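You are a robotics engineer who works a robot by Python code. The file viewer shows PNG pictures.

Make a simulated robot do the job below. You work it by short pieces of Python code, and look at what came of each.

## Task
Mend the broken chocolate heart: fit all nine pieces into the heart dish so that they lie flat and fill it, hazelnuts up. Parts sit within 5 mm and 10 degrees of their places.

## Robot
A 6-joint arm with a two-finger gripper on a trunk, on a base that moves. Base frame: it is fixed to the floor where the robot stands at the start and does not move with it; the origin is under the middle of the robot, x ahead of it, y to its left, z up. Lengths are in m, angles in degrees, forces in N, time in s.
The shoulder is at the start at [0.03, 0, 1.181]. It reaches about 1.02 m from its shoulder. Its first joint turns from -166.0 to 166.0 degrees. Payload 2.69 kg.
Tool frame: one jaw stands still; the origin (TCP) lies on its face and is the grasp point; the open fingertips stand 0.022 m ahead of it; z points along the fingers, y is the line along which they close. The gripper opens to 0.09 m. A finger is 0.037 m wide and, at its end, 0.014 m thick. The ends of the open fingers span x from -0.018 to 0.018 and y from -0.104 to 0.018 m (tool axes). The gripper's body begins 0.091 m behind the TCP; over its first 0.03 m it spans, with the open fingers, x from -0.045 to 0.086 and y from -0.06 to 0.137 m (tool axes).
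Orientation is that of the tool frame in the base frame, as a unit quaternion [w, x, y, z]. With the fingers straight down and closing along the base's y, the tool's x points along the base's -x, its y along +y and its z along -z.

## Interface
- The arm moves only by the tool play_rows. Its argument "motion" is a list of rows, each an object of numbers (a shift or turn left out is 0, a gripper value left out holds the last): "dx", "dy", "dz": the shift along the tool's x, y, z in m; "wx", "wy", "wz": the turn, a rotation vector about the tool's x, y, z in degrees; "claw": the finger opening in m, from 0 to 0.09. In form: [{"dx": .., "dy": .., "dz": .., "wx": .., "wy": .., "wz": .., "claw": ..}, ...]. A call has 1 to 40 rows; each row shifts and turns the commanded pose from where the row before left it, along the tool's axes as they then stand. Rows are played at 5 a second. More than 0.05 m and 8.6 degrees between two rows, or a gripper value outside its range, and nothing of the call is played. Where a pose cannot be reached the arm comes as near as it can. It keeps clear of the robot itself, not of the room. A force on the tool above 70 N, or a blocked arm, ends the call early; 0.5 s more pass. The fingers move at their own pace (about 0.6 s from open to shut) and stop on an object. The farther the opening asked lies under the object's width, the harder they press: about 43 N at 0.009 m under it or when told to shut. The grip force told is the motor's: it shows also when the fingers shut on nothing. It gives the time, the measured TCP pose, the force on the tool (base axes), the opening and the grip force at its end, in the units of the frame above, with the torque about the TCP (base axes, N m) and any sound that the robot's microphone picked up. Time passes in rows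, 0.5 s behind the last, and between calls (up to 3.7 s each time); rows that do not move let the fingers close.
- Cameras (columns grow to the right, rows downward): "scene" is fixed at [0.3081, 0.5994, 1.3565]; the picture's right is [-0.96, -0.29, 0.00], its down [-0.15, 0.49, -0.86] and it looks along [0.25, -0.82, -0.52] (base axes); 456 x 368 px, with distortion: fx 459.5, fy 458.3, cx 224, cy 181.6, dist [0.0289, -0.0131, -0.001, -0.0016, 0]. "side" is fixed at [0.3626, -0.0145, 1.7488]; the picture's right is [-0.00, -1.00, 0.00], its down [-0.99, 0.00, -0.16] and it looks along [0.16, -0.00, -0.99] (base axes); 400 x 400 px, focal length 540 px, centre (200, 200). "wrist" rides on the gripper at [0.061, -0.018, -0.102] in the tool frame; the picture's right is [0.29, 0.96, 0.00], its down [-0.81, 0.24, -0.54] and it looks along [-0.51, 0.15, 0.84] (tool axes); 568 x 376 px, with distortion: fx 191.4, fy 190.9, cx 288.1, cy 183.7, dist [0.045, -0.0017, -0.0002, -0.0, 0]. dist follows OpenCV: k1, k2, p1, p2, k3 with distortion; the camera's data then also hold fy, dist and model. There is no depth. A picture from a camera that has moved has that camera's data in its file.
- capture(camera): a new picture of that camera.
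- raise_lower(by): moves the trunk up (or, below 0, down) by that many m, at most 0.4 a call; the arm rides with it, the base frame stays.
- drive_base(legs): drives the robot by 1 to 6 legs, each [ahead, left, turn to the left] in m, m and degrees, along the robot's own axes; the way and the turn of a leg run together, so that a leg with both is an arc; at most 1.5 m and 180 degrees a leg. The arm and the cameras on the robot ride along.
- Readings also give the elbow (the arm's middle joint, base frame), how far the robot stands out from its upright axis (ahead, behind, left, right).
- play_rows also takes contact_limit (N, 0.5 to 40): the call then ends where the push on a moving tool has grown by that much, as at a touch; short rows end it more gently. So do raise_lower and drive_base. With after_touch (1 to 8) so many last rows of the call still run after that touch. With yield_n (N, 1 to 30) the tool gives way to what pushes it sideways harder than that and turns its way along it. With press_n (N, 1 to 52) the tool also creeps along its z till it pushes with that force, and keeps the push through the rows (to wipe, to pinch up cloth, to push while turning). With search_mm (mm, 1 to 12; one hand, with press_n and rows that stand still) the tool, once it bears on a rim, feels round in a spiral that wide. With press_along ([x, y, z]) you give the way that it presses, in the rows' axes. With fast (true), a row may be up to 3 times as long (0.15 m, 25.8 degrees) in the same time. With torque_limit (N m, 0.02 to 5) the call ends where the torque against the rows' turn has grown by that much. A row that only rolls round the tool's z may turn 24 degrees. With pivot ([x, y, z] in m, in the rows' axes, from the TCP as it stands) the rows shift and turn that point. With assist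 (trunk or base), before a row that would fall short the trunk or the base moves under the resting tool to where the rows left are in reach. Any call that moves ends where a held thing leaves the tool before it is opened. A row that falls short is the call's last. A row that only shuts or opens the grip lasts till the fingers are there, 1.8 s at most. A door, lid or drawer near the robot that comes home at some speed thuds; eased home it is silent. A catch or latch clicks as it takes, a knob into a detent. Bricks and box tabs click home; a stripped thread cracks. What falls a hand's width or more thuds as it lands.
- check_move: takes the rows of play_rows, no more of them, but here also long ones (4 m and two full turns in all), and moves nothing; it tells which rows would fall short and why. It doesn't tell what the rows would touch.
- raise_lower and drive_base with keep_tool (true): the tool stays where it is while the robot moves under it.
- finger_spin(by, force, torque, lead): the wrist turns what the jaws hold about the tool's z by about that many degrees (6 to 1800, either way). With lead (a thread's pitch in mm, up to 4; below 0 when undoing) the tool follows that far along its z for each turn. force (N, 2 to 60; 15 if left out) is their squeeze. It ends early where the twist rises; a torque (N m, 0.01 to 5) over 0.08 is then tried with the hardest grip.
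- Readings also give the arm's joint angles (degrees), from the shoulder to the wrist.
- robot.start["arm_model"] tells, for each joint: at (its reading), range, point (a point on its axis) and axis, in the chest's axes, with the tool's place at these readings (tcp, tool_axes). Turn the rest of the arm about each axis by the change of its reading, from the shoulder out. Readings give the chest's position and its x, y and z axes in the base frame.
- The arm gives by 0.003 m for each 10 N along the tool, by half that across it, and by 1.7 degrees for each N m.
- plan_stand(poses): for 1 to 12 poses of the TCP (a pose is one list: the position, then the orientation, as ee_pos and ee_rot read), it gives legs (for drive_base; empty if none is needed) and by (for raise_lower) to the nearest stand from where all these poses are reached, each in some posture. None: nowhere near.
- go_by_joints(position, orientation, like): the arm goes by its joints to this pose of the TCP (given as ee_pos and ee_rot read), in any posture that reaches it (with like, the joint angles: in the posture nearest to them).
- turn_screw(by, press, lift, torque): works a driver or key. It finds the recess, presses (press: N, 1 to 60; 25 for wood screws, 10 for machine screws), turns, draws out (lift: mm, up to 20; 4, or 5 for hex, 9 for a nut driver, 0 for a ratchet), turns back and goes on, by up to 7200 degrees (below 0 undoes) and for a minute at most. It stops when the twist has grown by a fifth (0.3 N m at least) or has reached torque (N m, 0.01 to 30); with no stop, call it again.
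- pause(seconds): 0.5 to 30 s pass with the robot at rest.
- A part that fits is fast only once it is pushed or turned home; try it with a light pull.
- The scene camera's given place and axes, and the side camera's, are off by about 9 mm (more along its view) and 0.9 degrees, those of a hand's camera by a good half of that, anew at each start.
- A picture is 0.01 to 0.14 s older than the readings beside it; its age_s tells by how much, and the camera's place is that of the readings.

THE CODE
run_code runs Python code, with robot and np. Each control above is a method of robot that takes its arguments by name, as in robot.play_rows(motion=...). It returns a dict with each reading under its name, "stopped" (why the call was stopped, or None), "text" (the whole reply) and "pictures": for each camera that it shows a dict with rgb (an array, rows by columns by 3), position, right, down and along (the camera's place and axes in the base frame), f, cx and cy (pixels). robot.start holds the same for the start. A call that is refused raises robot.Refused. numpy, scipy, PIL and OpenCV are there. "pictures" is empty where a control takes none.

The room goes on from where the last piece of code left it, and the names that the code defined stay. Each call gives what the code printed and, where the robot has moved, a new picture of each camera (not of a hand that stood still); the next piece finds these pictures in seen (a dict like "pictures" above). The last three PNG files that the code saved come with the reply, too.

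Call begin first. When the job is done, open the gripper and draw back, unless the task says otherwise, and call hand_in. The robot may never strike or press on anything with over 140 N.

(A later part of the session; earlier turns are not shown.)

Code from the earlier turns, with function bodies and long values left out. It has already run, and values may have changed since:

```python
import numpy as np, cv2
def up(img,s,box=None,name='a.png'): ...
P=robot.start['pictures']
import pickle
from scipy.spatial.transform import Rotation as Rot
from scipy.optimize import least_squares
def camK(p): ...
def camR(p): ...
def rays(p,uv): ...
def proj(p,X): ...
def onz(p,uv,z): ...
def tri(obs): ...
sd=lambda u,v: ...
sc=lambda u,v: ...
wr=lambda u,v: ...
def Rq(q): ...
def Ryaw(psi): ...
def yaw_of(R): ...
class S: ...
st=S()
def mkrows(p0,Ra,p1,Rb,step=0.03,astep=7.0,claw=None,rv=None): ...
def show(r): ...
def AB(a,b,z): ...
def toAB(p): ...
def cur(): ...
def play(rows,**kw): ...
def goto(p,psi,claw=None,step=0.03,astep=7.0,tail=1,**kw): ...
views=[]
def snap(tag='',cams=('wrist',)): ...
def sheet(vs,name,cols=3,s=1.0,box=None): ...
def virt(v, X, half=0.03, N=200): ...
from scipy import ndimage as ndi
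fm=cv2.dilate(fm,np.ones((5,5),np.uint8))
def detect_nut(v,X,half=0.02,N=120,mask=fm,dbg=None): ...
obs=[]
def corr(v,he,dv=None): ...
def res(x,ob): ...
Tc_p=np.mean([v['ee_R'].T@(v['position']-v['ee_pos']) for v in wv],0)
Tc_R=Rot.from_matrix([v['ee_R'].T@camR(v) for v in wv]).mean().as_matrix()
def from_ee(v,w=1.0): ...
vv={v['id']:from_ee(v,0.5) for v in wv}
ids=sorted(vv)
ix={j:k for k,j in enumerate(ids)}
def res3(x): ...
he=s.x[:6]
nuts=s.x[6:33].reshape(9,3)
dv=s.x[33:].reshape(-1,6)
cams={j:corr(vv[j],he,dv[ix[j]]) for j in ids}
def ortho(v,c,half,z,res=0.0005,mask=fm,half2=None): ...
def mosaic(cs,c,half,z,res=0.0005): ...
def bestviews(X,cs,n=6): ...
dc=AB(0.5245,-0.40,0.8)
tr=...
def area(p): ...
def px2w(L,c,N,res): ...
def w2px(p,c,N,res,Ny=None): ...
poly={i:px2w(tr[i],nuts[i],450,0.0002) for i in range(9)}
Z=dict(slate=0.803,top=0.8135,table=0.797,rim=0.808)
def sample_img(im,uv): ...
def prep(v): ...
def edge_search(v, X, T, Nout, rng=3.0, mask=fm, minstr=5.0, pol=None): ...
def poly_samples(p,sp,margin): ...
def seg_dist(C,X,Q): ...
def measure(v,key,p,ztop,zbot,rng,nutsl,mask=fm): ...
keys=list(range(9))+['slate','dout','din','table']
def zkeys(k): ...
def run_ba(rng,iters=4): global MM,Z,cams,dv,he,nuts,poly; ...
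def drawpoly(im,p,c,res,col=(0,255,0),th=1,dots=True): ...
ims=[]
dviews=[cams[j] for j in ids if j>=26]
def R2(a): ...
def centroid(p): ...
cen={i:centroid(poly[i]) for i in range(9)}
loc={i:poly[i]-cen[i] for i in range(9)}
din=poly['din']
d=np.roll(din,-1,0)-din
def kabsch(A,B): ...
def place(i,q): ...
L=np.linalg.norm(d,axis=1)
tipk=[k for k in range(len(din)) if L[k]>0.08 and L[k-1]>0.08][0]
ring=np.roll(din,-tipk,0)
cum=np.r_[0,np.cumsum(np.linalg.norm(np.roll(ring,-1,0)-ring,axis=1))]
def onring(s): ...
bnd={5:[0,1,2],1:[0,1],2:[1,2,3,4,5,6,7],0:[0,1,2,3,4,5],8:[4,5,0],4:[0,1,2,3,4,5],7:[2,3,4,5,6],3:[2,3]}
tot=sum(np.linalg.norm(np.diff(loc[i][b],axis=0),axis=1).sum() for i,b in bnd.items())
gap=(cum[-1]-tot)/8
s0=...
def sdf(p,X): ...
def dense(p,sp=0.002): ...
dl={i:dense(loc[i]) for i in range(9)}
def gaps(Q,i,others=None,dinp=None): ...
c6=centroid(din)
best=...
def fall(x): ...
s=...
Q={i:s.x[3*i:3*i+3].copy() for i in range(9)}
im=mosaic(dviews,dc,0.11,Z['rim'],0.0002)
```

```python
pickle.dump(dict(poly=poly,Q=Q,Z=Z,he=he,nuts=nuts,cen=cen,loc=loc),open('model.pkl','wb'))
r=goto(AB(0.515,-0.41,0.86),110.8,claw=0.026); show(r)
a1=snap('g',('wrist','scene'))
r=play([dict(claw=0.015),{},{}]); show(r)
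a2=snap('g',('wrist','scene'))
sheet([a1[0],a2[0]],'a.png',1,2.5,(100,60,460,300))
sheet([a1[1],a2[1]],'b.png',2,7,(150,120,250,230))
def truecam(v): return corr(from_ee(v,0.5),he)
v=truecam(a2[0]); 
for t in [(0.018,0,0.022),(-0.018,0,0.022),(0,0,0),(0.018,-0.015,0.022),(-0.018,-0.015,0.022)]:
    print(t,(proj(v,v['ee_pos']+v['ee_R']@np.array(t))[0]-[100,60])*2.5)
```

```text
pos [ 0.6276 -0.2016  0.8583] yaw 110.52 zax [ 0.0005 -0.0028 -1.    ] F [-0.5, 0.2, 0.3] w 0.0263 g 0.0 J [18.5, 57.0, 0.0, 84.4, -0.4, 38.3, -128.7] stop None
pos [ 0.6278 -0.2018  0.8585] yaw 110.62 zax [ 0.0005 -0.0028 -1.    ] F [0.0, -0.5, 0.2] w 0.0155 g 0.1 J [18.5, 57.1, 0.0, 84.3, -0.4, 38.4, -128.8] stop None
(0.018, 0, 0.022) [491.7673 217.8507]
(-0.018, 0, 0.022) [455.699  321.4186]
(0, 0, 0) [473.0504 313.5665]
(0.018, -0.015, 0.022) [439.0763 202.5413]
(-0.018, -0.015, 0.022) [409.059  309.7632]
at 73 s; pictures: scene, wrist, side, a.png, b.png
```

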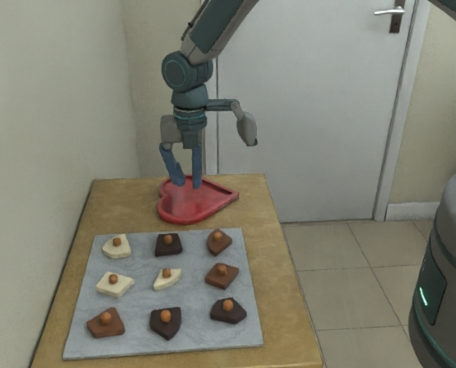

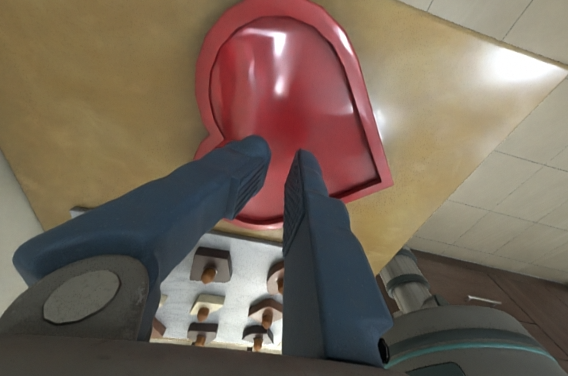

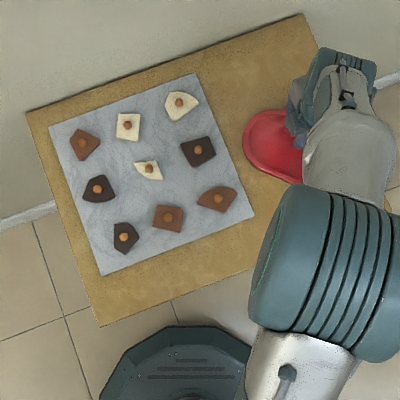

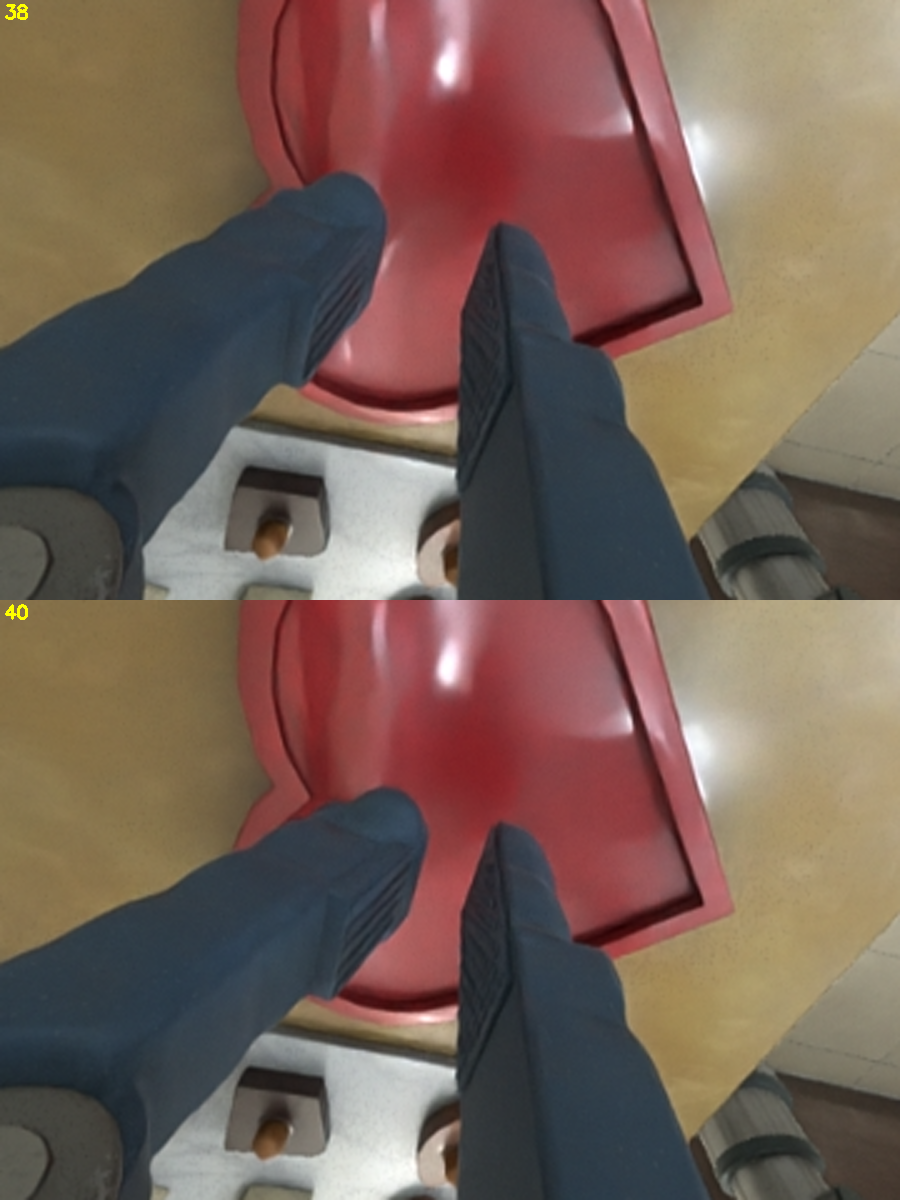

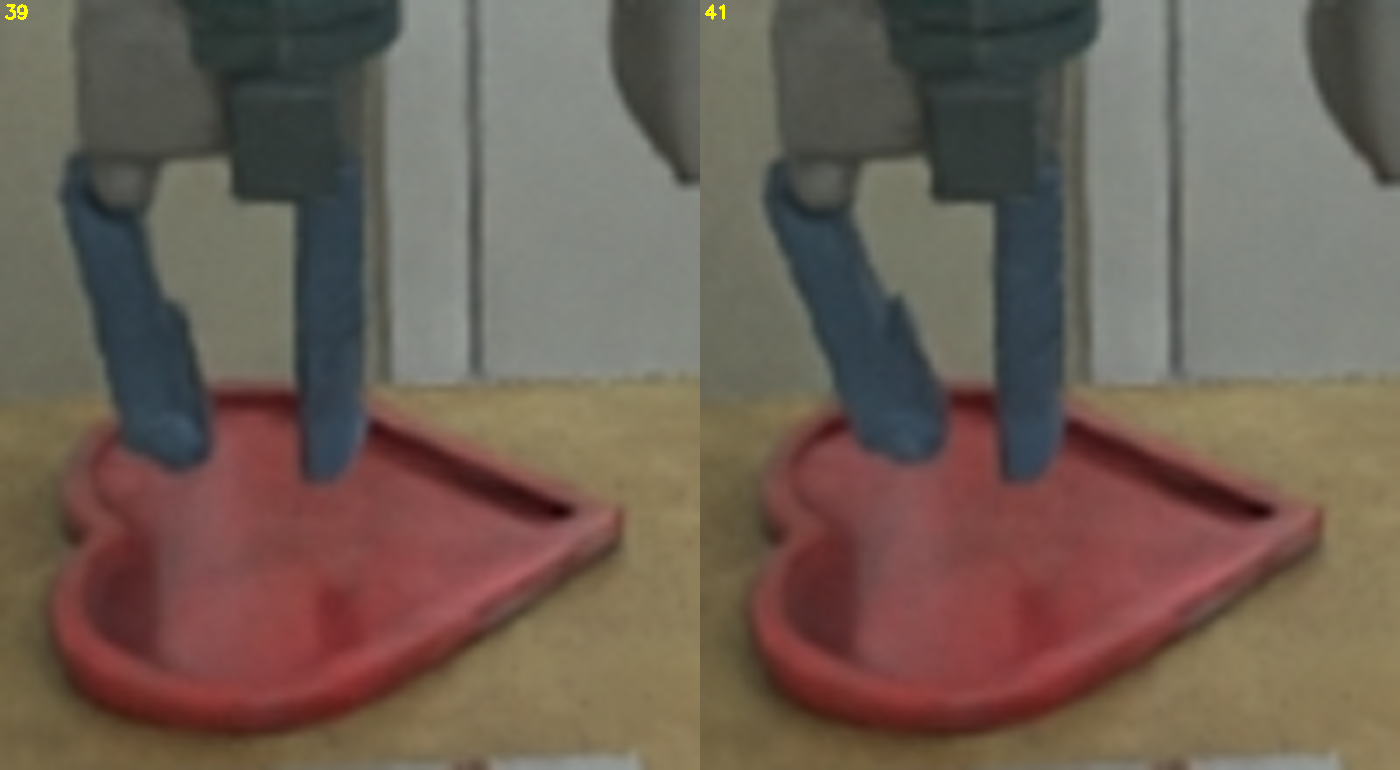

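```python
r=play([dict(dz=0.008)]*3+[{}]); show(r)
r=play([dict(dz=0.001)]*20,contact_limit=2.5); print(r['text'])
r=robot.pause(seconds=1.0); st.last=r; show(r)
a1=snap('touch',('wrist','scene'))
r=play([dict(dz=-0.003)]*2+[dict(dz=-0.01)]*3); show(r)
sheet([a1[1]],'b.png',1,7,(150,120,250,230))
sheet([a1[0]],'a.png',1,2)
```

```text
pos [ 0.6259 -0.2021  0.8358] yaw 110.62 zax [ 0.0005 -0.0028 -1.    ] F [-0.1, 0.2, -0.3] w 0.0155 g 0.1 J [18.5, 59.5, 0.0, 83.7, -0.4, 36.6, -128.8] stop None
STOPPED: stopped in row 8: the force on the tool changed by as much as was asked; the commanded pose now lies on the row's line, as far along as the tool got
time: 76.7
ee_pos: [0.6274, -0.2018, 0.8308]
ee_rot: [0.001, 0.822, -0.569, 0.001]
ft_force: [0.0, -0.2, -0.2]
wrist_torque: [0.01, 0.03, 0.03]
width: 0.0155
grasp_force: 0.0
joint angles: [18.6, 60.1, 0.0, 83.4, -0.4, 36.3, -128.9]
elbow: [0.381, -0.1173, 1.3498]
joints allow a turn about the tool's z of: [300.0, -40.0]
trunk travel left (down, up): [-0.25, 0.29]
robot x, y, heading: [0.0022, -0.0002, -0.0]
stands out: [0.691, 0.27, 0.27, 0.286]
chest position: [0.0049, -0.0021, 1.1796]
chest axes: [[1.0, 0.0, -0.0038], [0.0, 1.0, 0.0012], [0.0038, -0.0012, 1.0]]
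stopped in row 8: the force on the tool changed by as much as was asked; the commanded pose now lies on the row's line, as far along as the tool got
pos [ 0.6275 -0.2018  0.831 ] yaw 110.62 zax [ 0.0005 -0.0028 -1.    ] F [-0.2, -0.6, -0.6] w 0.0155 g 0.0 J [18.6, 60.1, 0.0, 83.4, -0.4, 36.2, -128.8] stop None
pos [ 0.6266 -0.2013  0.8651] yaw 110.62 zax [ 0.0005 -0.0028 -1.    ] F [-0.3, 0.5, 0.0] w 0.0155 g 0.1 J [18.5, 56.4, 0.0, 84.7, -0.4, 38.6, -128.8] stop None
at 80 s; pictures: scene, wrist, side, b.png, a.png
```

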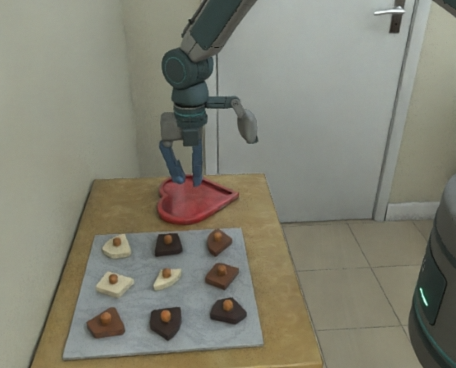

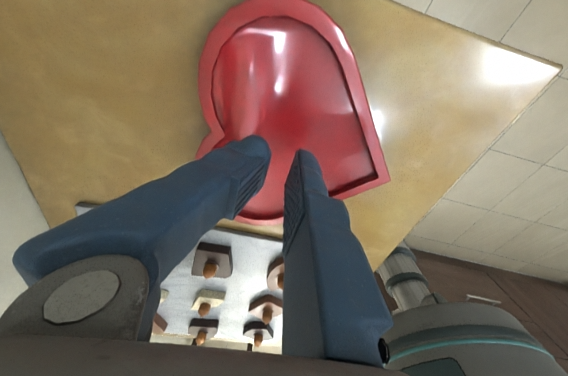

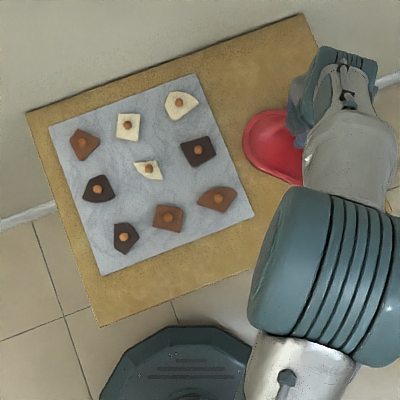

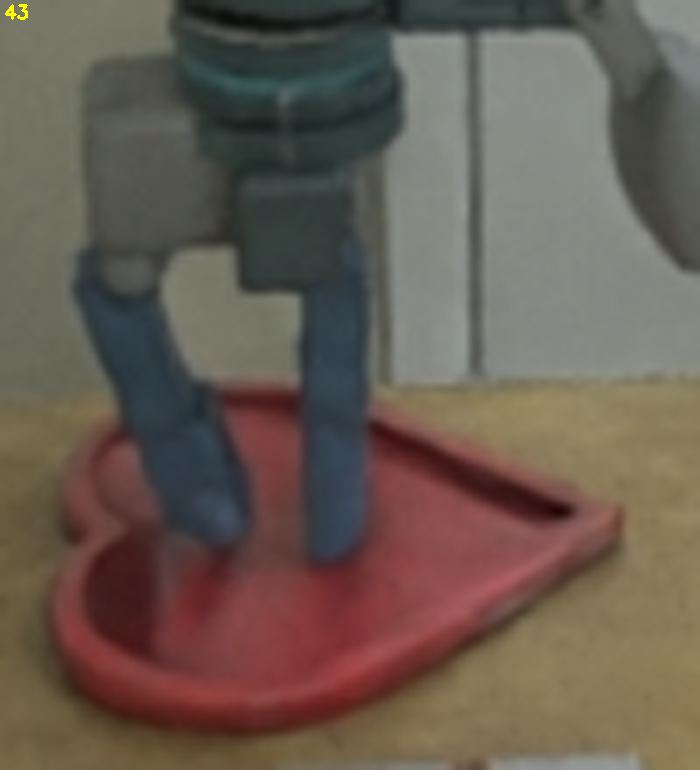

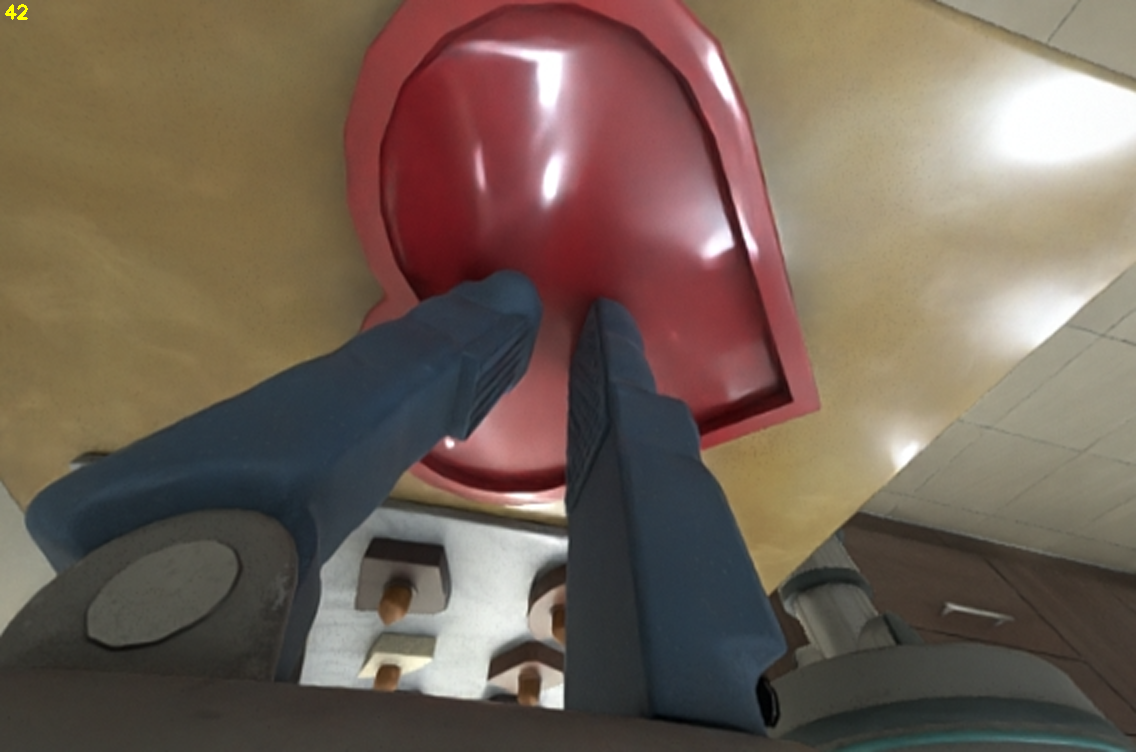

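```python
def fz(t=1.0):
    st.last=robot.pause(seconds=t); return np.array(st.last['ft_force'])
r=play([dict(dz=0.0085)]*4+[{}]); show(r); print(fz())
r=play([dict(dz=0.001)]*14,contact_limit=4); show(r); print(fz()); show(st.last)
a1=snap('touch',('wrist','scene'))
for k in range(3):
    r=play([dict(dz=-0.0005),{},{},{}]); show(r)
r=play([dict(dz=-0.003)]*2+[dict(dz=-0.01)]*3); show(r)
sheet([a1[1]],'b.png',1,7,(150,120,250,230))
```

```text
pos [ 0.627  -0.2013  0.8326] yaw 110.62 zax [-0.0006 -0.0044 -1.    ] F [-0.4, -1.4, -0.6] w 0.0155 g 0.1 J [18.6, 60.0, 0.0, 83.4, -0.4, 36.4, -128.8] stop None
[-0.2 -0.1 -0.4]
STOPPED: stopped in row 5: the force on the tool changed by as much as was asked; the commanded pose now lies on the row's line, as far along as the tool got
pos [ 0.6265 -0.2007  0.83  ] yaw 110.62 zax [ 0.0005 -0.0028 -1.    ] F [1.0, 0.8, 1.1] w 0.0155 g 0.0 J [18.6, 60.2, 0.0, 83.4, -0.3, 36.2, -128.9] stop stopped in row 5: the force on the tool changed by as much as was asked; the commanded pose now lies on the row's line, as far along as the tool got
[0.3 0.3 1.7]
pos [ 0.6264 -0.2007  0.83  ] yaw 110.62 zax [ 0.0005 -0.0028 -1.    ] F [0.3, 0.3, 1.7] w 0.0155 g 0.0 J [18.6, 60.1, 0.0, 83.4, -0.3, 36.2, -128.9] stop None
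pos [ 0.627  -0.2006  0.8305] yaw 110.62 zax [ 0.0005 -0.0028 -1.    ] F [-0.7, 0.1, -0.4] w 0.0155 g 0.0 J [18.6, 60.2, 0.0, 83.3, -0.4, 36.3, -128.8] stop None
pos [ 0.6271 -0.2014  0.8311] yaw 110.62 zax [ 0.0005 -0.0028 -1.    ] F [-0.9, 0.1, -0.5] w 0.0155 g 0.1 J [18.5, 60.0, 0.0, 83.5, -0.4, 36.2, -128.8] stop None
pos [ 0.6271 -0.2015  0.8311] yaw 110.62 zax [ 0.0005 -0.0028 -1.    ] F [0.4, 0.3, 0.3] w 0.0155 g 0.1 J [18.5, 60.0, 0.0, 83.5, -0.4, 36.2, -128.8] stop None
pos [ 0.6268 -0.2028  0.8651] yaw 110.62 zax [ 0.0005 -0.0028 -1.    ] F [0.1, 0.0, -0.2] w 0.0155 g 0.1 J [18.5, 56.3, 0.0, 84.7, -0.4, 38.7, -128.8] stop None
at 89 s; pictures: scene, wrist, side, b.png
```

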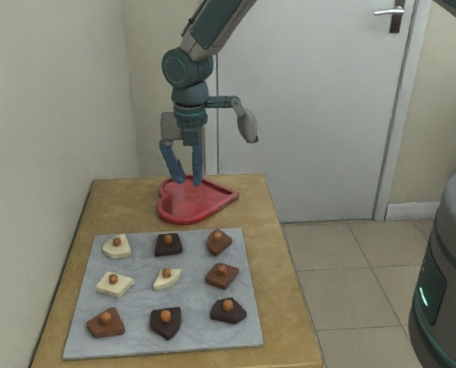

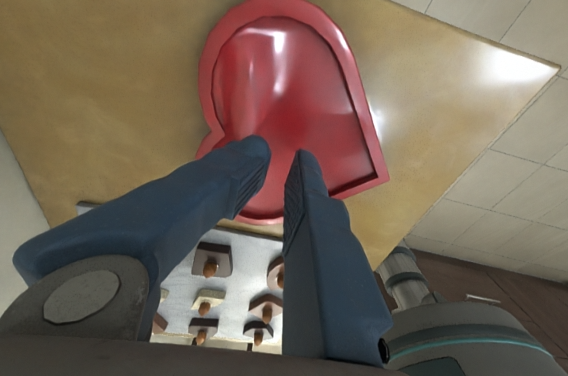

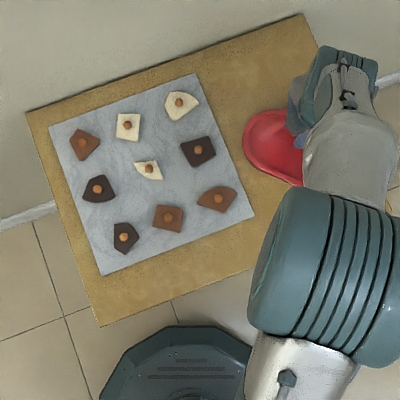

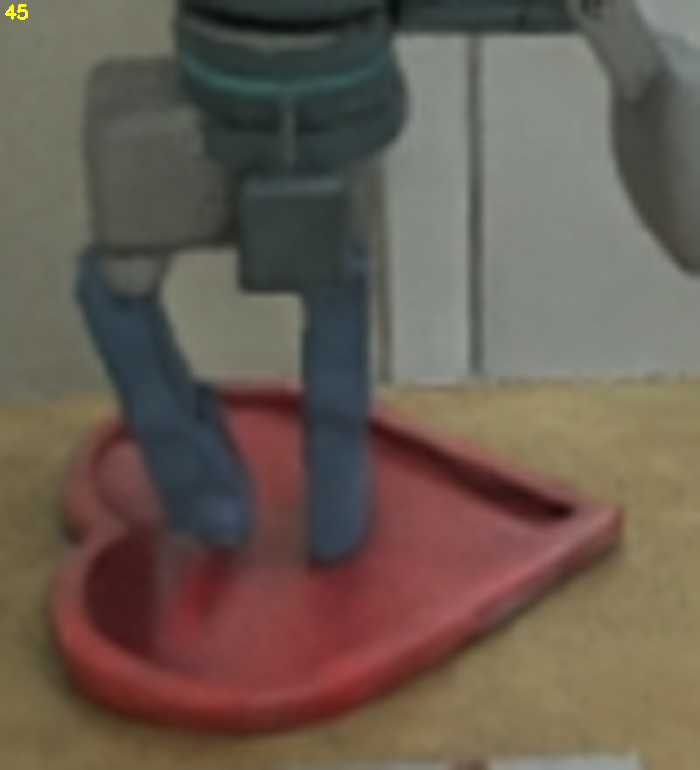

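```python
def foot(p,psi,y0=-0.042,y1=0.018):
    R=Ryaw(psi); c=np.array([(0.0185,y0,0),(0.0185,y1,0),(-0.0185,y1,0),(-0.0185,y0,0)])@R.T
    f=c[:,:2]+np.array(p)[:2]; return f if area(f)>0 else f[::-1]
res_=[]
for a in np.arange(0.425,0.62,0.005):
  for b in np.arange(-0.28,-0.0,0.005):
    for psi in (20.8,110.8):
        X=dense(foot(AB(a,b,0),psi),0.004)
        if sdf(poly['slate'],AB(a,b,0)[None,:2])[0]>-0.008: continue
        res_.append((min(sdf(poly[i],X).min() for i in range(9)),a,b,psi))
res_.sort(reverse=True); print(np.array(res_[:8]))
```

```text
[[  0.0122   0.485   -0.01   110.8   ]
 [  0.0113   0.615   -0.275   20.8   ]
 [  0.0107   0.515   -0.275   20.8   ]
 [  0.0105   0.48    -0.01   110.8   ]
 [  0.0104   0.49    -0.01   110.8   ]
 [  0.0103   0.615   -0.27    20.8   ]
 [  0.0097   0.515   -0.1    110.8   ]
 [  0.0092   0.51    -0.1    110.8   ]]
at 89 s; pictures: none, as the robot has not moved
```

```python
r=goto(AB(0.515,-0.41,0.89),110.8); r=goto(AB(0.515,-0.10,0.89),110.8); r=goto(AB(0.515,-0.10,0.842),110.8,step=0.015); show(r); print(fz())
r=play([dict(dz=0.001)]*20,contact_limit=3.5); show(r); print(fz()); show(st.last)
a1=snap('touch',('wrist','scene'))
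r=play([dict(dz=-0.003)]*2+[dict(dz=-0.015)]*4); show(r)
sheet([a1[1]],'b.png',1,6,(100,200,260,350))
sheet([a1[0]],'a.png',1,2)
```

```text
pos [0.5179 0.0883 0.8412] yaw 111.03 zax [-0.0033  0.0023 -1.    ] F [-0.7, -0.1, -0.3] w 0.0155 g 0.2 J [-10.1, 48.4, 0.0, 111.9, 0.5, 19.7, -101.4] stop None
[-0.7  0.3  0. ]
STOPPED: stopped in row 16: the force on the tool changed by as much as was asked; the commanded pose now lies on the row's line, as far along as the tool got
pos [0.5181 0.0869 0.8282] yaw 111.03 zax [-0.0033  0.0023 -1.    ] F [0.3, 0.9, 0.7] w 0.0155 g 0.0 J [-10.1, 50.0, 0.0, 111.6, 0.4, 18.4, -101.3] stop stopped in row 16: the force on the tool changed by as much as was asked; the commanded pose now lies on the row's line, as far along as the tool got
[0.4 0.6 1.3]
pos [0.518  0.0869 0.8282] yaw 111.03 zax [-0.0033  0.0023 -1.    ] F [0.4, 0.6, 1.3] w 0.0155 g 0.0 J [-10.1, 50.0, 0.0, 111.6, 0.5, 18.4, -101.3] stop None
pos [0.5183 0.088  0.8938] yaw 111.03 zax [-0.0033  0.0023 -1.    ] F [-0.2, -0.7, -0.1] w 0.0155 g 0.0 J [-10.1, 41.6, 0.0, 113.4, 0.4, 25.0, -101.3] stop None
at 102 s; pictures: scene, wrist, side, b.png, a.png
```

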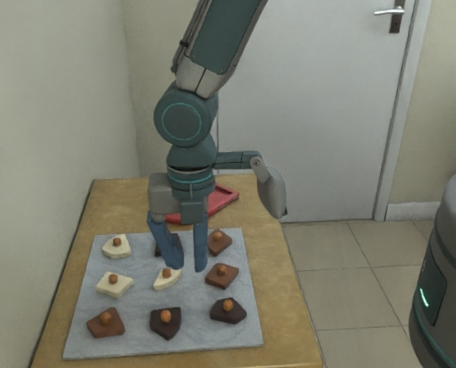

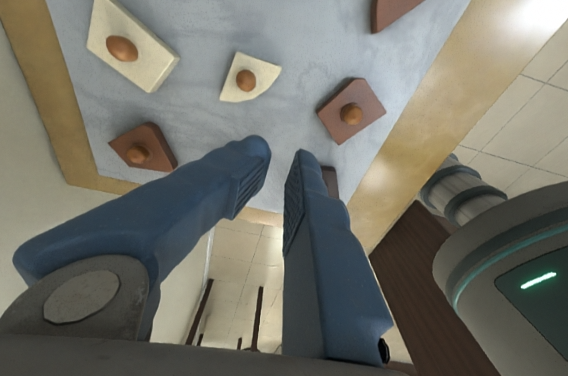

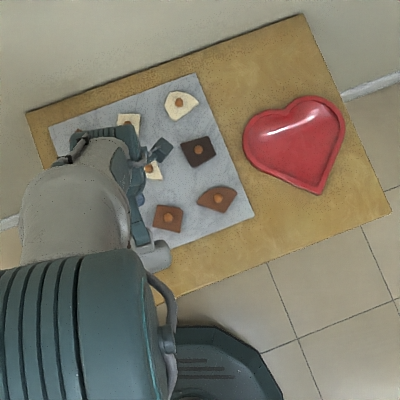

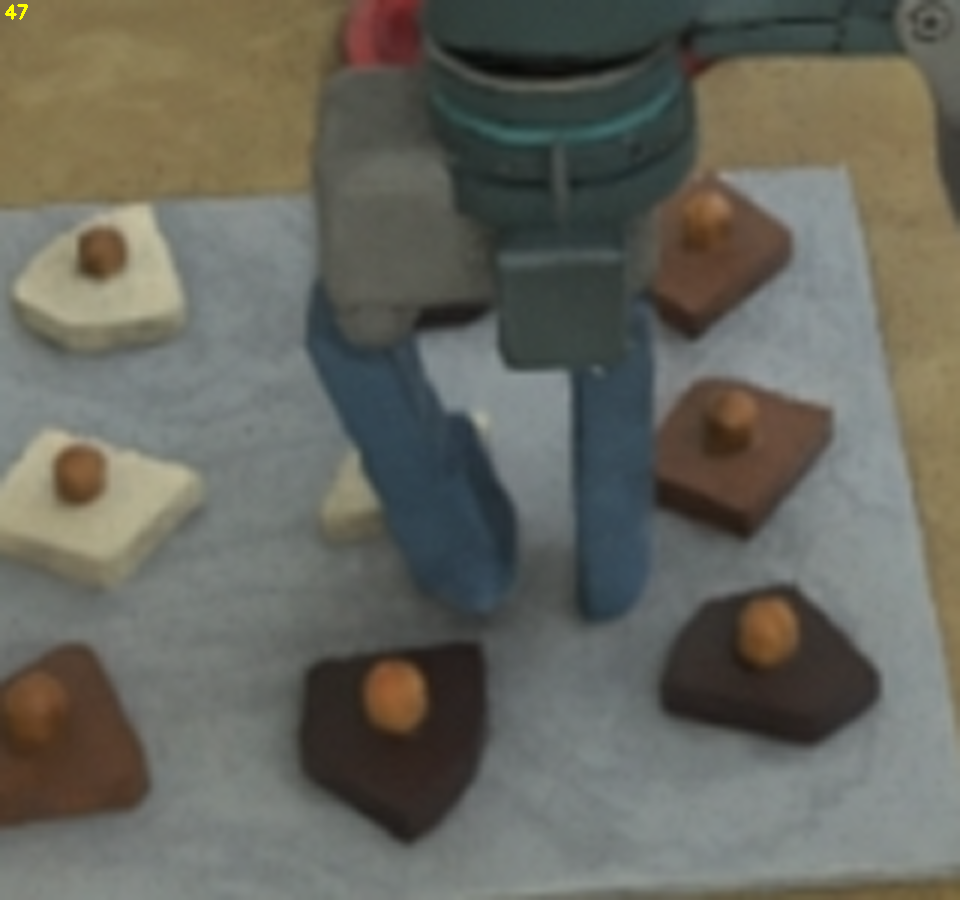

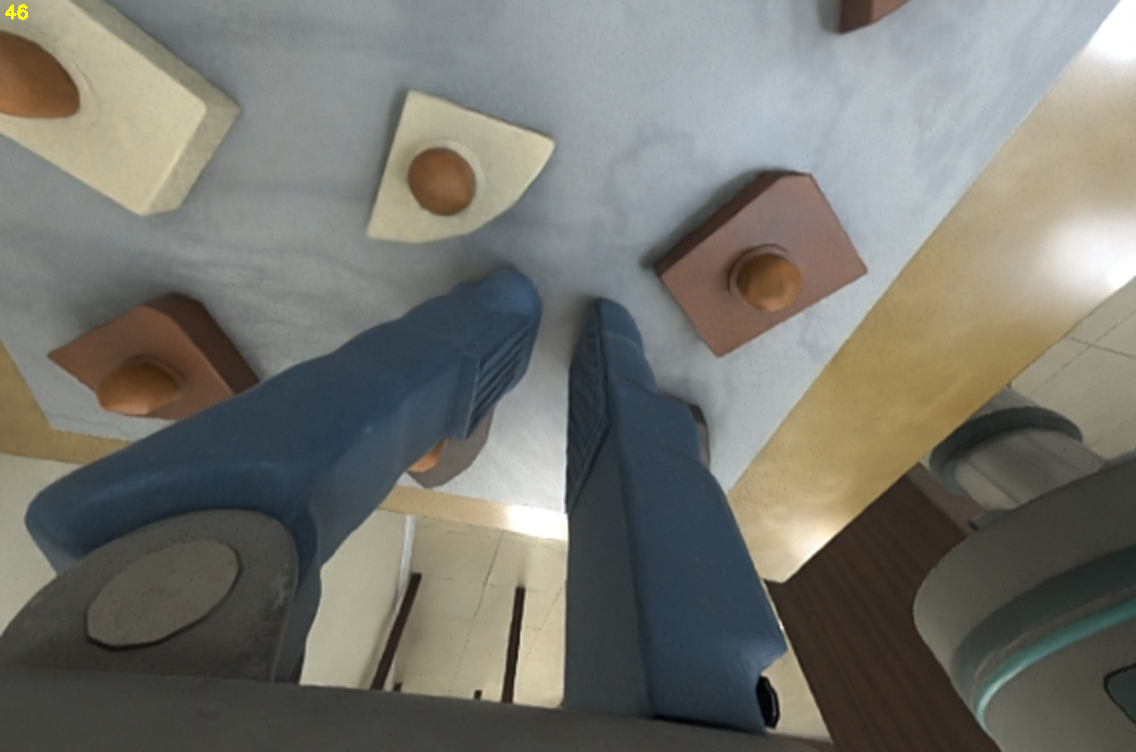

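```python
def mkmask(mov):
    m=np.zeros((376,568),np.uint8)
    cv2.fillPoly(m,[np.array([(0,310),(18,285),(60,260),(110,252),(145,260),(155,280),(155,338),(281,350),(282,255),(283,185),(298,148),(308,149),(320,163),(329,194),(346,200),(352,230),(394,320),(394,362),(420,376),(0,376)])],1)
    cv2.fillPoly(m,[np.array(mov)],1)
    return cv2.dilate(m,np.ones((3,3),np.uint8))
mov15=[(10,258),(22,240),(120,196),(165,174),(200,158),(215,147),(236,139),(254,133),(266,139),(272,152),(265,186),(235,219),(222,220),(162,284),(153,340),(20,290)]
mov26=[(0,258),(10,238),(105,188),(150,166),(185,146),(205,135),(218,133),(238,126),(250,132),(256,146),(250,178),(222,216),(210,216),(160,280),(153,340),(10,290)]
fm15=mkmask(mov15); fm26=mkmask(mov26); fmU=fm15|fm26
def maskfor(v):
    w=v['width']
    return fm if w>0.08 else (fm15 if w<0.018 else (fm26 if 0.024<w<0.028 else fmU))
world={k:poly[k].copy() for k in keys}      # present outlines
level={i:'slate' for i in range(9)}
TH=Z['top']-Z['slate']
def zr(k):
    if isinstance(k,int): zb=Z[level[k]]; return zb+TH,zb
    a,b=zkeys(k); return Z[a],Z[b]
def nutlist(skip=()): return [np.r_[centroid(world[i]),zr(i)[0]+0.0065] for i in range(9) if i not in skip]
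def localize(v,use,mask=None,skip=(),rngs=(3,2,1.5),verbose=True):
    base=from_ee(v,0.5); d=np.zeros(6); mask=maskfor(v) if mask is None else mask; prep(v); base['sm']=v['sm']
    for rng in rngs:
        c=corr(base,he,d); Xs=[];U=[];N=[];Wt=[]
        for k in use:
            zt,zb=zr(k); p=world[k]; m=measure(c,k,p,zt,zb,rng,nutlist(skip),mask)
            xy=p[m['E']]*(1-m['S'][:,None])+p[(m['E']+1)%len(p)]*m['S'][:,None]
            Xs.append(np.c_[xy,np.where(m['lvl']==1,zt,zb)]);U.append(m['uv']);N.append(m['n'])
            Wt.append(np.where(m['lvl']==1,1/0.25,1/0.4)*(0.35 if k=='table' else 1))
        Xs,U,N,Wt=np.vstack(Xs),np.vstack(U),np.vstack(N),np.concatenate(Wt)
        for it in range(4):
            f=lambda d:((proj(corr(base,he,d),Xs)-U)*N).sum(1)
            r=f(d); J=np.array([(f(d+e*1e-6)-r)/1e-6 for e in np.eye(6)]).T
            w=Wt**2/(1+(r*Wt/1.5)**2)*0.3; pr=np.array([1/0.0007**2]*3+[1/np.radians(0.15)**2]*3)
            d=d-np.linalg.solve(J.T@(J*w[:,None])+np.diag(pr),J.T@(w*r)+pr*d)
    c=corr(base,he,d); c['d']=d
    Rn=camR(c)@Rot.from_rotvec(he[3:]).as_matrix().T; pn=c['position']-Rn@he[:3]
    c['tR']=Rn@Tc_R.T; c['tp']=pn-c['tR']@Tc_p; c['mad']=np.median(np.abs(r)); c['n']=len(r)
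    if verbose: print('loc',v['id'],'n',len(r),'mad %.2f'%c['mad'],'tcp',c['tp'],'yaw %.2f'%yaw_of(c['tR']),'zax',c['tR'][:2,2],'minus reading mm',np.round((c['tp']-v['ee_pos'])*1e3,2))
    return c
for j in (38,40,42,44,46): c=localize(views[j],keys)
pc=np.array([0.405,0.285,1.25]); d=pc-P['scene']['position']; d/=np.linalg.norm(d)
xax=-d; zax=np.array([0,0,-1.]); zax-=xax*(zax@xax); zax/=np.linalg.norm(zax); Rc=np.array([xax,np.cross(zax,xax),zax]).T
print(yaw_of(Rc),Rc)
p0,Ra=cur(); rows=mkrows(p0,Ra,np.array([0.47,0.12,1.05]),Ra)+mkrows(np.array([0.47,0.12,1.05]),Ra,pc,Rc)
print(robot.check_move(motion=rows)['text'])
```

```text
loc 38 n 174 mad 0.20 tcp [ 0.6278 -0.2012  0.8598] yaw 110.50 zax [-0.0011 -0.0054] minus reading mm [0.39 0.45 1.06]
loc 40 n 175 mad 0.22 tcp [ 0.6281 -0.2014  0.8596] yaw 110.54 zax [-0.0022 -0.0042] minus reading mm [0.32 0.45 0.96]
loc 42 n 134 mad 0.19 tcp [ 0.6274 -0.2013  0.8304] yaw 110.55 zax [-0.002  -0.0054] minus reading mm [-0.13  0.47 -0.53]
loc 44 n 134 mad 0.19 tcp [ 0.627  -0.2016  0.8298] yaw 110.53 zax [-0.0026 -0.0041] minus reading mm [ 0.62 -0.9  -0.18]
loc 46 n 195 mad 0.28 tcp [0.5169 0.088  0.829 ] yaw 111.05 zax [-0.0049  0.0024] minus reading mm [-1.07  1.15  0.75]
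-72.87038242628498 [[-0.2802  0.9556 -0.0907]
 [ 0.9092  0.2945  0.2943]
 [ 0.308  -0.     -0.9514]]
would fall short: row 18, 19, 20, 21, 22, 23, 24, 25, 26, 27, 28, 29, 30, 31, 32 (row 18: joint 6 at its end (1 is at the shoulder); short by 0.003 m and 3.0 degrees; another posture of the arm reaches the last pose; with assist the robot looks for a place from which the rows are in reach)
at 102 s; pictures: scene, wrist, side
```

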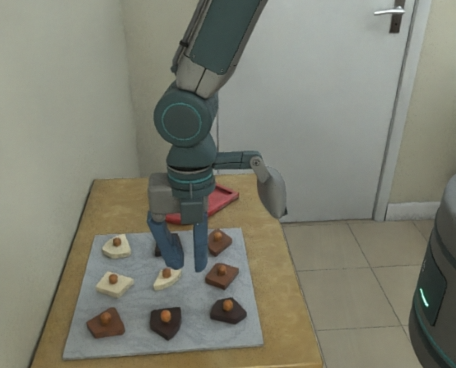

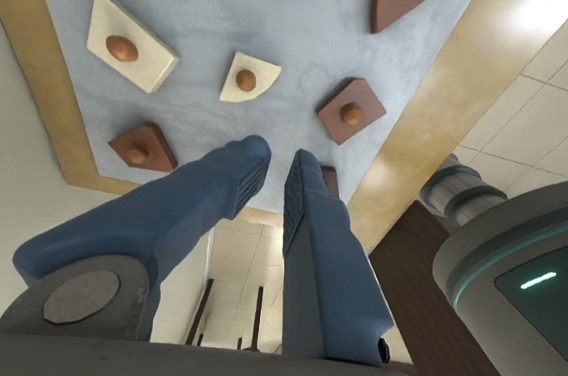

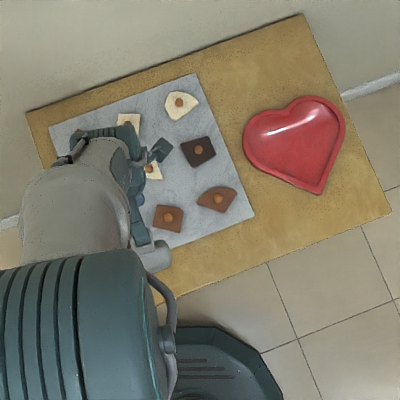

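```python
xax=d; zax=np.array([0,0,-1.]); zax-=xax*(zax@xax); zax/=np.linalg.norm(zax); Rc=np.array([xax,np.cross(zax,xax),zax]).T
p0,Ra=cur(); pm=np.array([0.47,0.12,1.05]); rows=mkrows(p0,Ra,pm,Ra)+mkrows(pm,Ra,pc,Rc)
t=robot.check_move(motion=rows)['text']; print(yaw_of(Rc),t)
if 'every row' in t:
    r=play(rows+[{}]); show(r)
    b1=snap('prof',('scene',))
    play([dict(claw=0.022),{},{}]); b2=snap('prof',('scene',))
    play([dict(claw=0.0),{},{},{}]); b3=snap('prof',('scene',)); show(st.last)
    play([dict(claw=0.026),{},{}])
    u=proj(b1,b1['ee_pos'])[0].astype(int); print(u)
    sheet([b1,b2,b3],'a.png',3,4,(u[0]-70,max(0,u[1]-90),u[0]+50,u[1]+60))
```

```text
107.12961757371502 every row is in reach
pos [0.4047 0.2865 1.2508] yaw 106.96 zax [-0.0903  0.293  -0.9518] F [-1.1, -0.3, -0.5] w 0.0155 g 0.1 J [-28.7, 6.4, 0.0, 105.3, 19.3, 65.7, -85.9] stop None
pos [0.4027 0.285  1.2514] yaw 106.96 zax [-0.0915  0.2915 -0.9522] F [0.4, 0.2, 0.9] w 0.0 g 28.8 J [-28.7, 6.5, 0.0, 105.2, 19.2, 65.8, -85.8] stop None
[223  73]
at 111 s; pictures: scene, wrist, side, a.png
```

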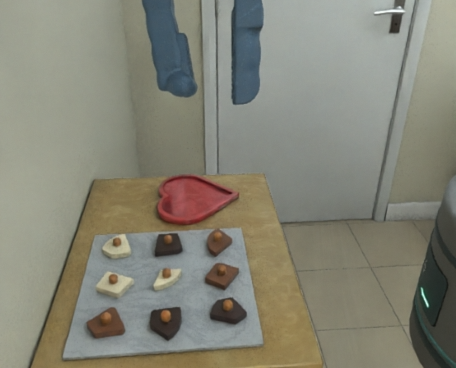

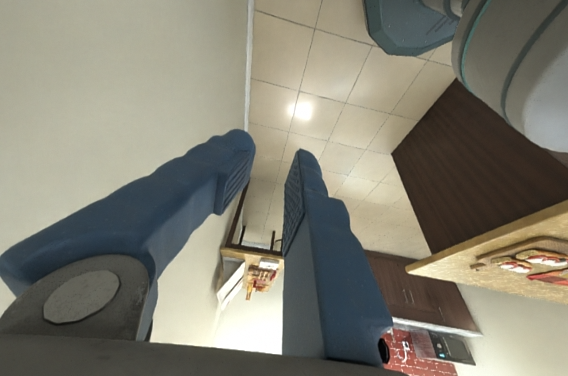

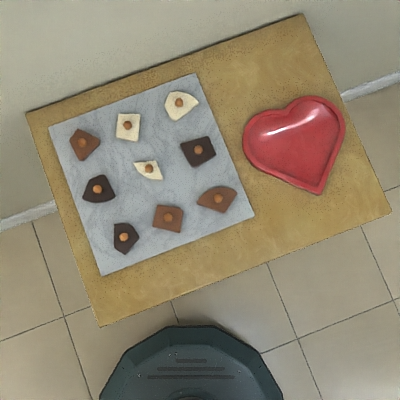

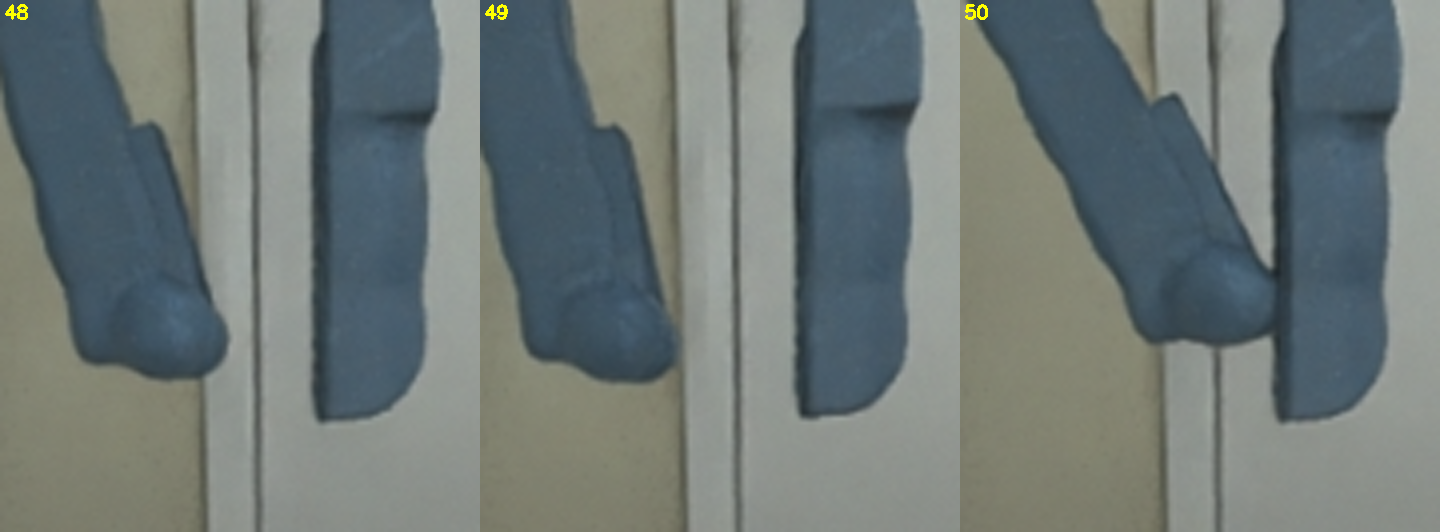

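```python
lc={j:localize(views[j],keys,verbose=False) for j in (38,40,42,44,46)}
allc=dict(cams); allc.update(lc)
ims=[]
for j,i in [(44,1),(44,4),(40,1),(46,6),(46,5),(32,0),(32,3),(33,3),(35,4),(36,4),(33,1),(6,7)]:
    v=allc[j]; X=np.r_[cen[i],Z['top']+0.007]; im,r_,dn=virt(v,X,0.02,340); im=im.copy()
    d=X-v['position']; ang=np.degrees(np.arctan2(np.hypot(d[0],d[1]),-d[2]))
    for h in (0,0.005,0.010,0.015,0.020):
        for s_ in (-0.0075,0,0.0075):
            W=np.r_[cen[i],Z['top']+h]+s_*r_-X
            cv2.circle(im,(int(169.5+W@r_/0.04*339),int(169.5+W@dn/0.04*339)),2,(0,255,0),-1)
    cv2.putText(im,'%d p%d %.0f'%(j,i,ang),(4,18),0,0.6,(255,255,0),2); ims.append(im)
sheet(ims,'a.png',4)
```

```text
at 111 s; pictures: a.png
```

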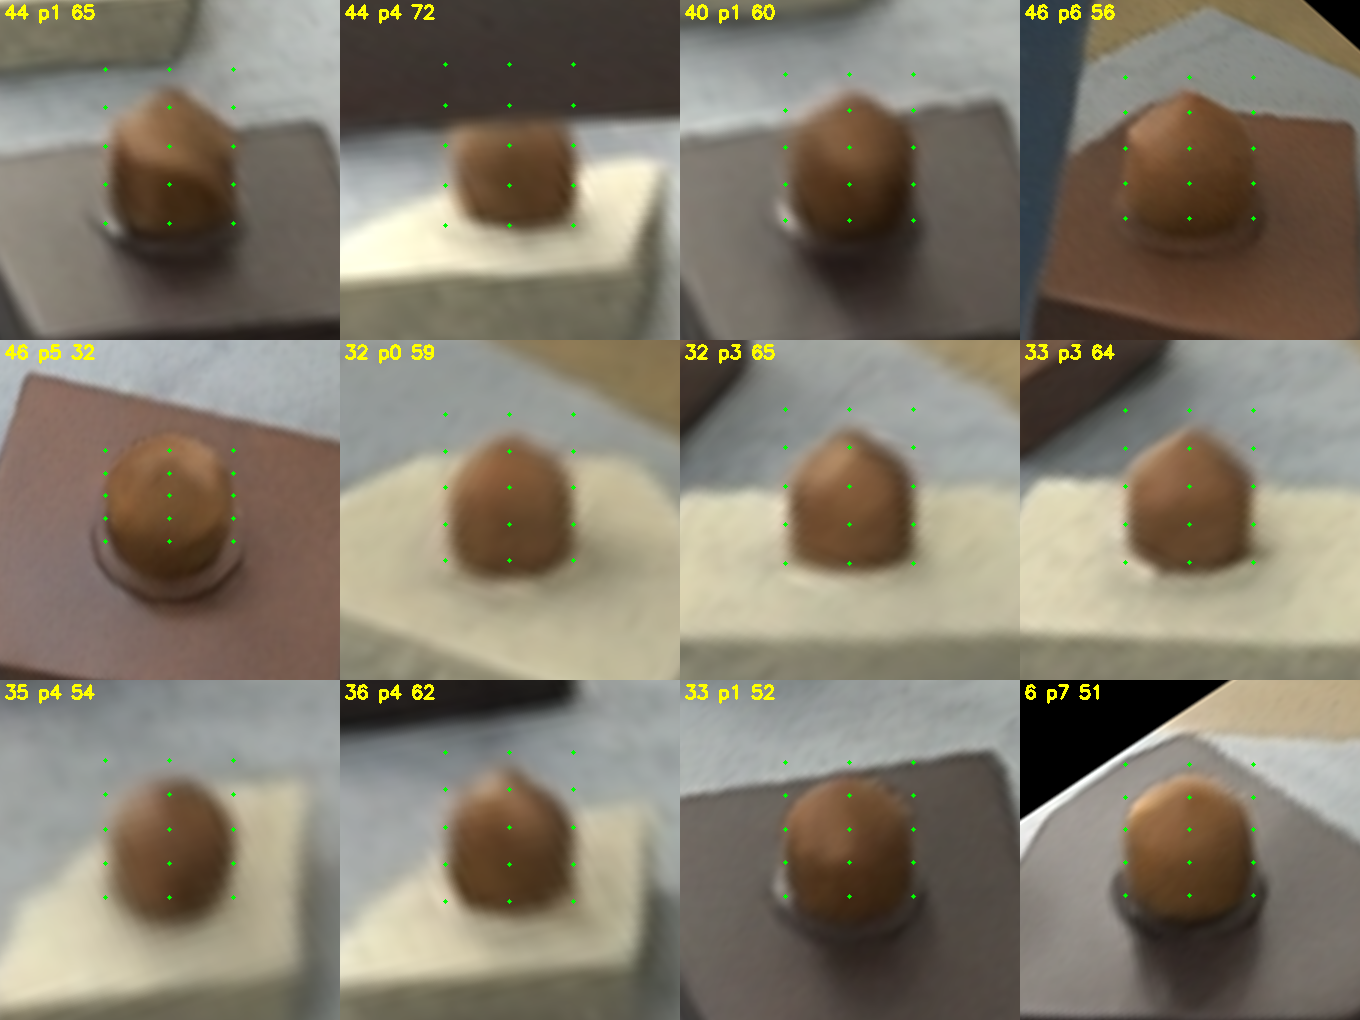

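```python
TIP=0.0252   # TCP above a touched surface, in my picture frame
Z['floor']=Z['slate']+0.0011
def Rtilt(psi,th): return Ryaw(psi)@Rot.from_euler('x',-th,degrees=True).as_matrix()
def moveR(p,Rb,claw=None,step=0.03,astep=7.0,tail=1,**kw):
    p0,Ra=cur(); return play(mkrows(p0,Ra,np.array(p,float),Rb,step,astep,claw)+[{}]*tail,**kw)
def rel(dp,rv=(0,0,0),piv=None,step=0.01,astep=4,tail=1,claw=None,**kw):
    # world-frame shift dp and world rotation vector rv (deg) about point piv (offset from the TCP, world axes)
    p0,Ra=cur(); dR=Rot.from_rotvec(rv,degrees=True).as_matrix(); dp=np.array(dp,float)
    if piv is not None: dp=dp+piv-dR@piv
    return play(mkrows(p0,Ra,p0+dp,dR@Ra,step,astep,claw)+[{}]*tail,**kw)
r=moveR([0.47,0.10,1.02],Ryaw(100)); 
psi=-10; pt=np.r_[cen[5],Z['top']+TIP+0.025]+Ryaw(psi)@np.array([0,0.009,0])
r=goto(pt+[0,0,0.05],psi); r=goto(pt,psi,step=0.015); show(r)
c=localize(snap('t'),keys); prev=c['tp']
for dp in [(0.5,0,0),(0.5,0,0),(0.5,0,0),(-0.5,0,0),(-0.5,0,0),(-0.5,0,0),(0,0.5,0),(0,0.5,0),(0,0.5,0),(0,-0.5,0),(0,-0.5,0),(0,-0.5,0),(0,0,-1),(0,0,-1),(0,0,1),(0,0,1),(0,0,0)]:
    e0=cur()[0]; rel(np.array(dp)*1e-3); c=localize(snap('t'),keys,verbose=False)
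    print(dp,'vis',np.round((c['tp']-prev)*1e3,2),'read',np.round((cur()[0]-e0)*1e3,2),'yaw %.2f'%yaw_of(c['tR']),st.last['joint angles']); prev=c['tp']
```

```text
pos [0.4913 0.0402 0.8646] yaw -10.33 zax [-0.0022 -0.0018 -1.    ] F [0.6, -0.7, -0.3] w 0.0259 g 0.0 J [-5.2, 43.3, 0.0, 118.6, -0.7, 18.1, 16.1] stop None
loc 51 n 244 mad 0.13 tcp [0.4917 0.0406 0.8657] yaw -10.21 zax [-0.0034 -0.0034] minus reading mm [0.51 0.51 1.17]
(0.5, 0, 0) vis [0.76 0.09 0.69] read [0.4 0.4 1.9] yaw -10.21 [-5.1, 43.3, 0.0, 118.5, -0.7, 18.2, 16.0]
(0.5, 0, 0) vis [0.01 0.02 0.02] read [0.1 0.  0. ] yaw -10.21 [-5.1, 43.3, 0.0, 118.5, -0.7, 18.2, 16.0]
(0.5, 0, 0) vis [ 0.95  0.21 -0.18] read [ 2.3  1.3 -0.8] yaw -10.20 [-5.2, 43.3, 0.0, 118.3, -0.7, 18.3, 16.0]
(-0.5, 0, 0) vis [0.01 0.   0.02] read [0. 0. 0.] yaw -10.20 [-5.2, 43.3, 0.0, 118.3, -0.6, 18.3, 16.0]
(-0.5, 0, 0) vis [-1.06 -0.49 -0.19] read [-2.3 -2.6  0.9] yaw -10.20 [-5.1, 43.3, 0.0, 118.5, -0.7, 18.1, 16.0]
(-0.5, 0, 0) vis [ 0.01  0.04 -0.01] read [ 0.   0.  -0.1] yaw -10.20 [-5.1, 43.3, 0.0, 118.5, -0.7, 18.1, 16.0]
(0, 0.5, 0) vis [-0.41  1.04  0.74] read [0.1 2.1 0.2] yaw -10.22 [-5.2, 43.2, 0.0, 118.6, -0.7, 18.2, 16.1]
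(0, 0.5, 0) vis [-0.04 -0.09 -0.21] read [ 0.  -0.1 -0.2] yaw -10.23 [-5.2, 43.2, 0.0, 118.6, -0.7, 18.2, 16.1]
(0, 0.5, 0) vis [-0.29  0.86 -0.17] read [-0.6  1.7 -0.1] yaw -10.21 [-5.3, 43.2, 0.0, 118.6, -0.7, 18.1, 16.2]
(0, -0.5, 0) vis [ 0.01 -0.01  0.06] read [0.  0.  0.1] yaw -10.21 [-5.3, 43.2, 0.0, 118.6, -0.7, 18.1, 16.2]
(0, -0.5, 0) vis [ 0.25 -1.05 -0.23] read [ 0.7 -1.9  0. ] yaw -10.20 [-5.2, 43.2, 0.0, 118.6, -0.7, 18.1, 16.1]
(0, -0.5, 0) vis [-0.02 -0.02 -0.  ] read [0. 0. 0.] yaw -10.20 [-5.2, 43.2, 0.0, 118.6, -0.7, 18.1, 16.1]
(0, 0, -1) vis [ 0.28 -1.08 -1.17] read [ 0.7 -2.  -1.9] yaw -10.19 [-5.1, 43.4, 0.0, 118.5, -0.7, 18.0, 15.9]
(0, 0, -1) vis [ 0.01 -0.05 -1.21] read [-0.1  1.4  0. ] yaw -10.21 [-5.1, 43.6, 0.0, 118.5, -0.7, 17.9, 15.9]
(0, 0, 1) vis [-0.32  0.72  1.7 ] read [0.6 1.3 0.7] yaw -10.20 [-5.2, 43.3, 0.0, 118.6, -0.7, 18.0, 16.0]
(0, 0, 1) vis [-0.06 -0.09  0.85] read [-0.5 -0.8  1.5] yaw -10.21 [-5.2, 43.2, 0.0, 118.6, -0.7, 18.1, 16.0]
(0, 0, 0) vis [0.01 0.01 0.01] read [0.  0.1 0. ] yaw -10.20 [-5.2, 43.2, 0.0, 118.6, -0.7, 18.1, 16.0]
at 137 s; pictures: scene, wrist, side
```

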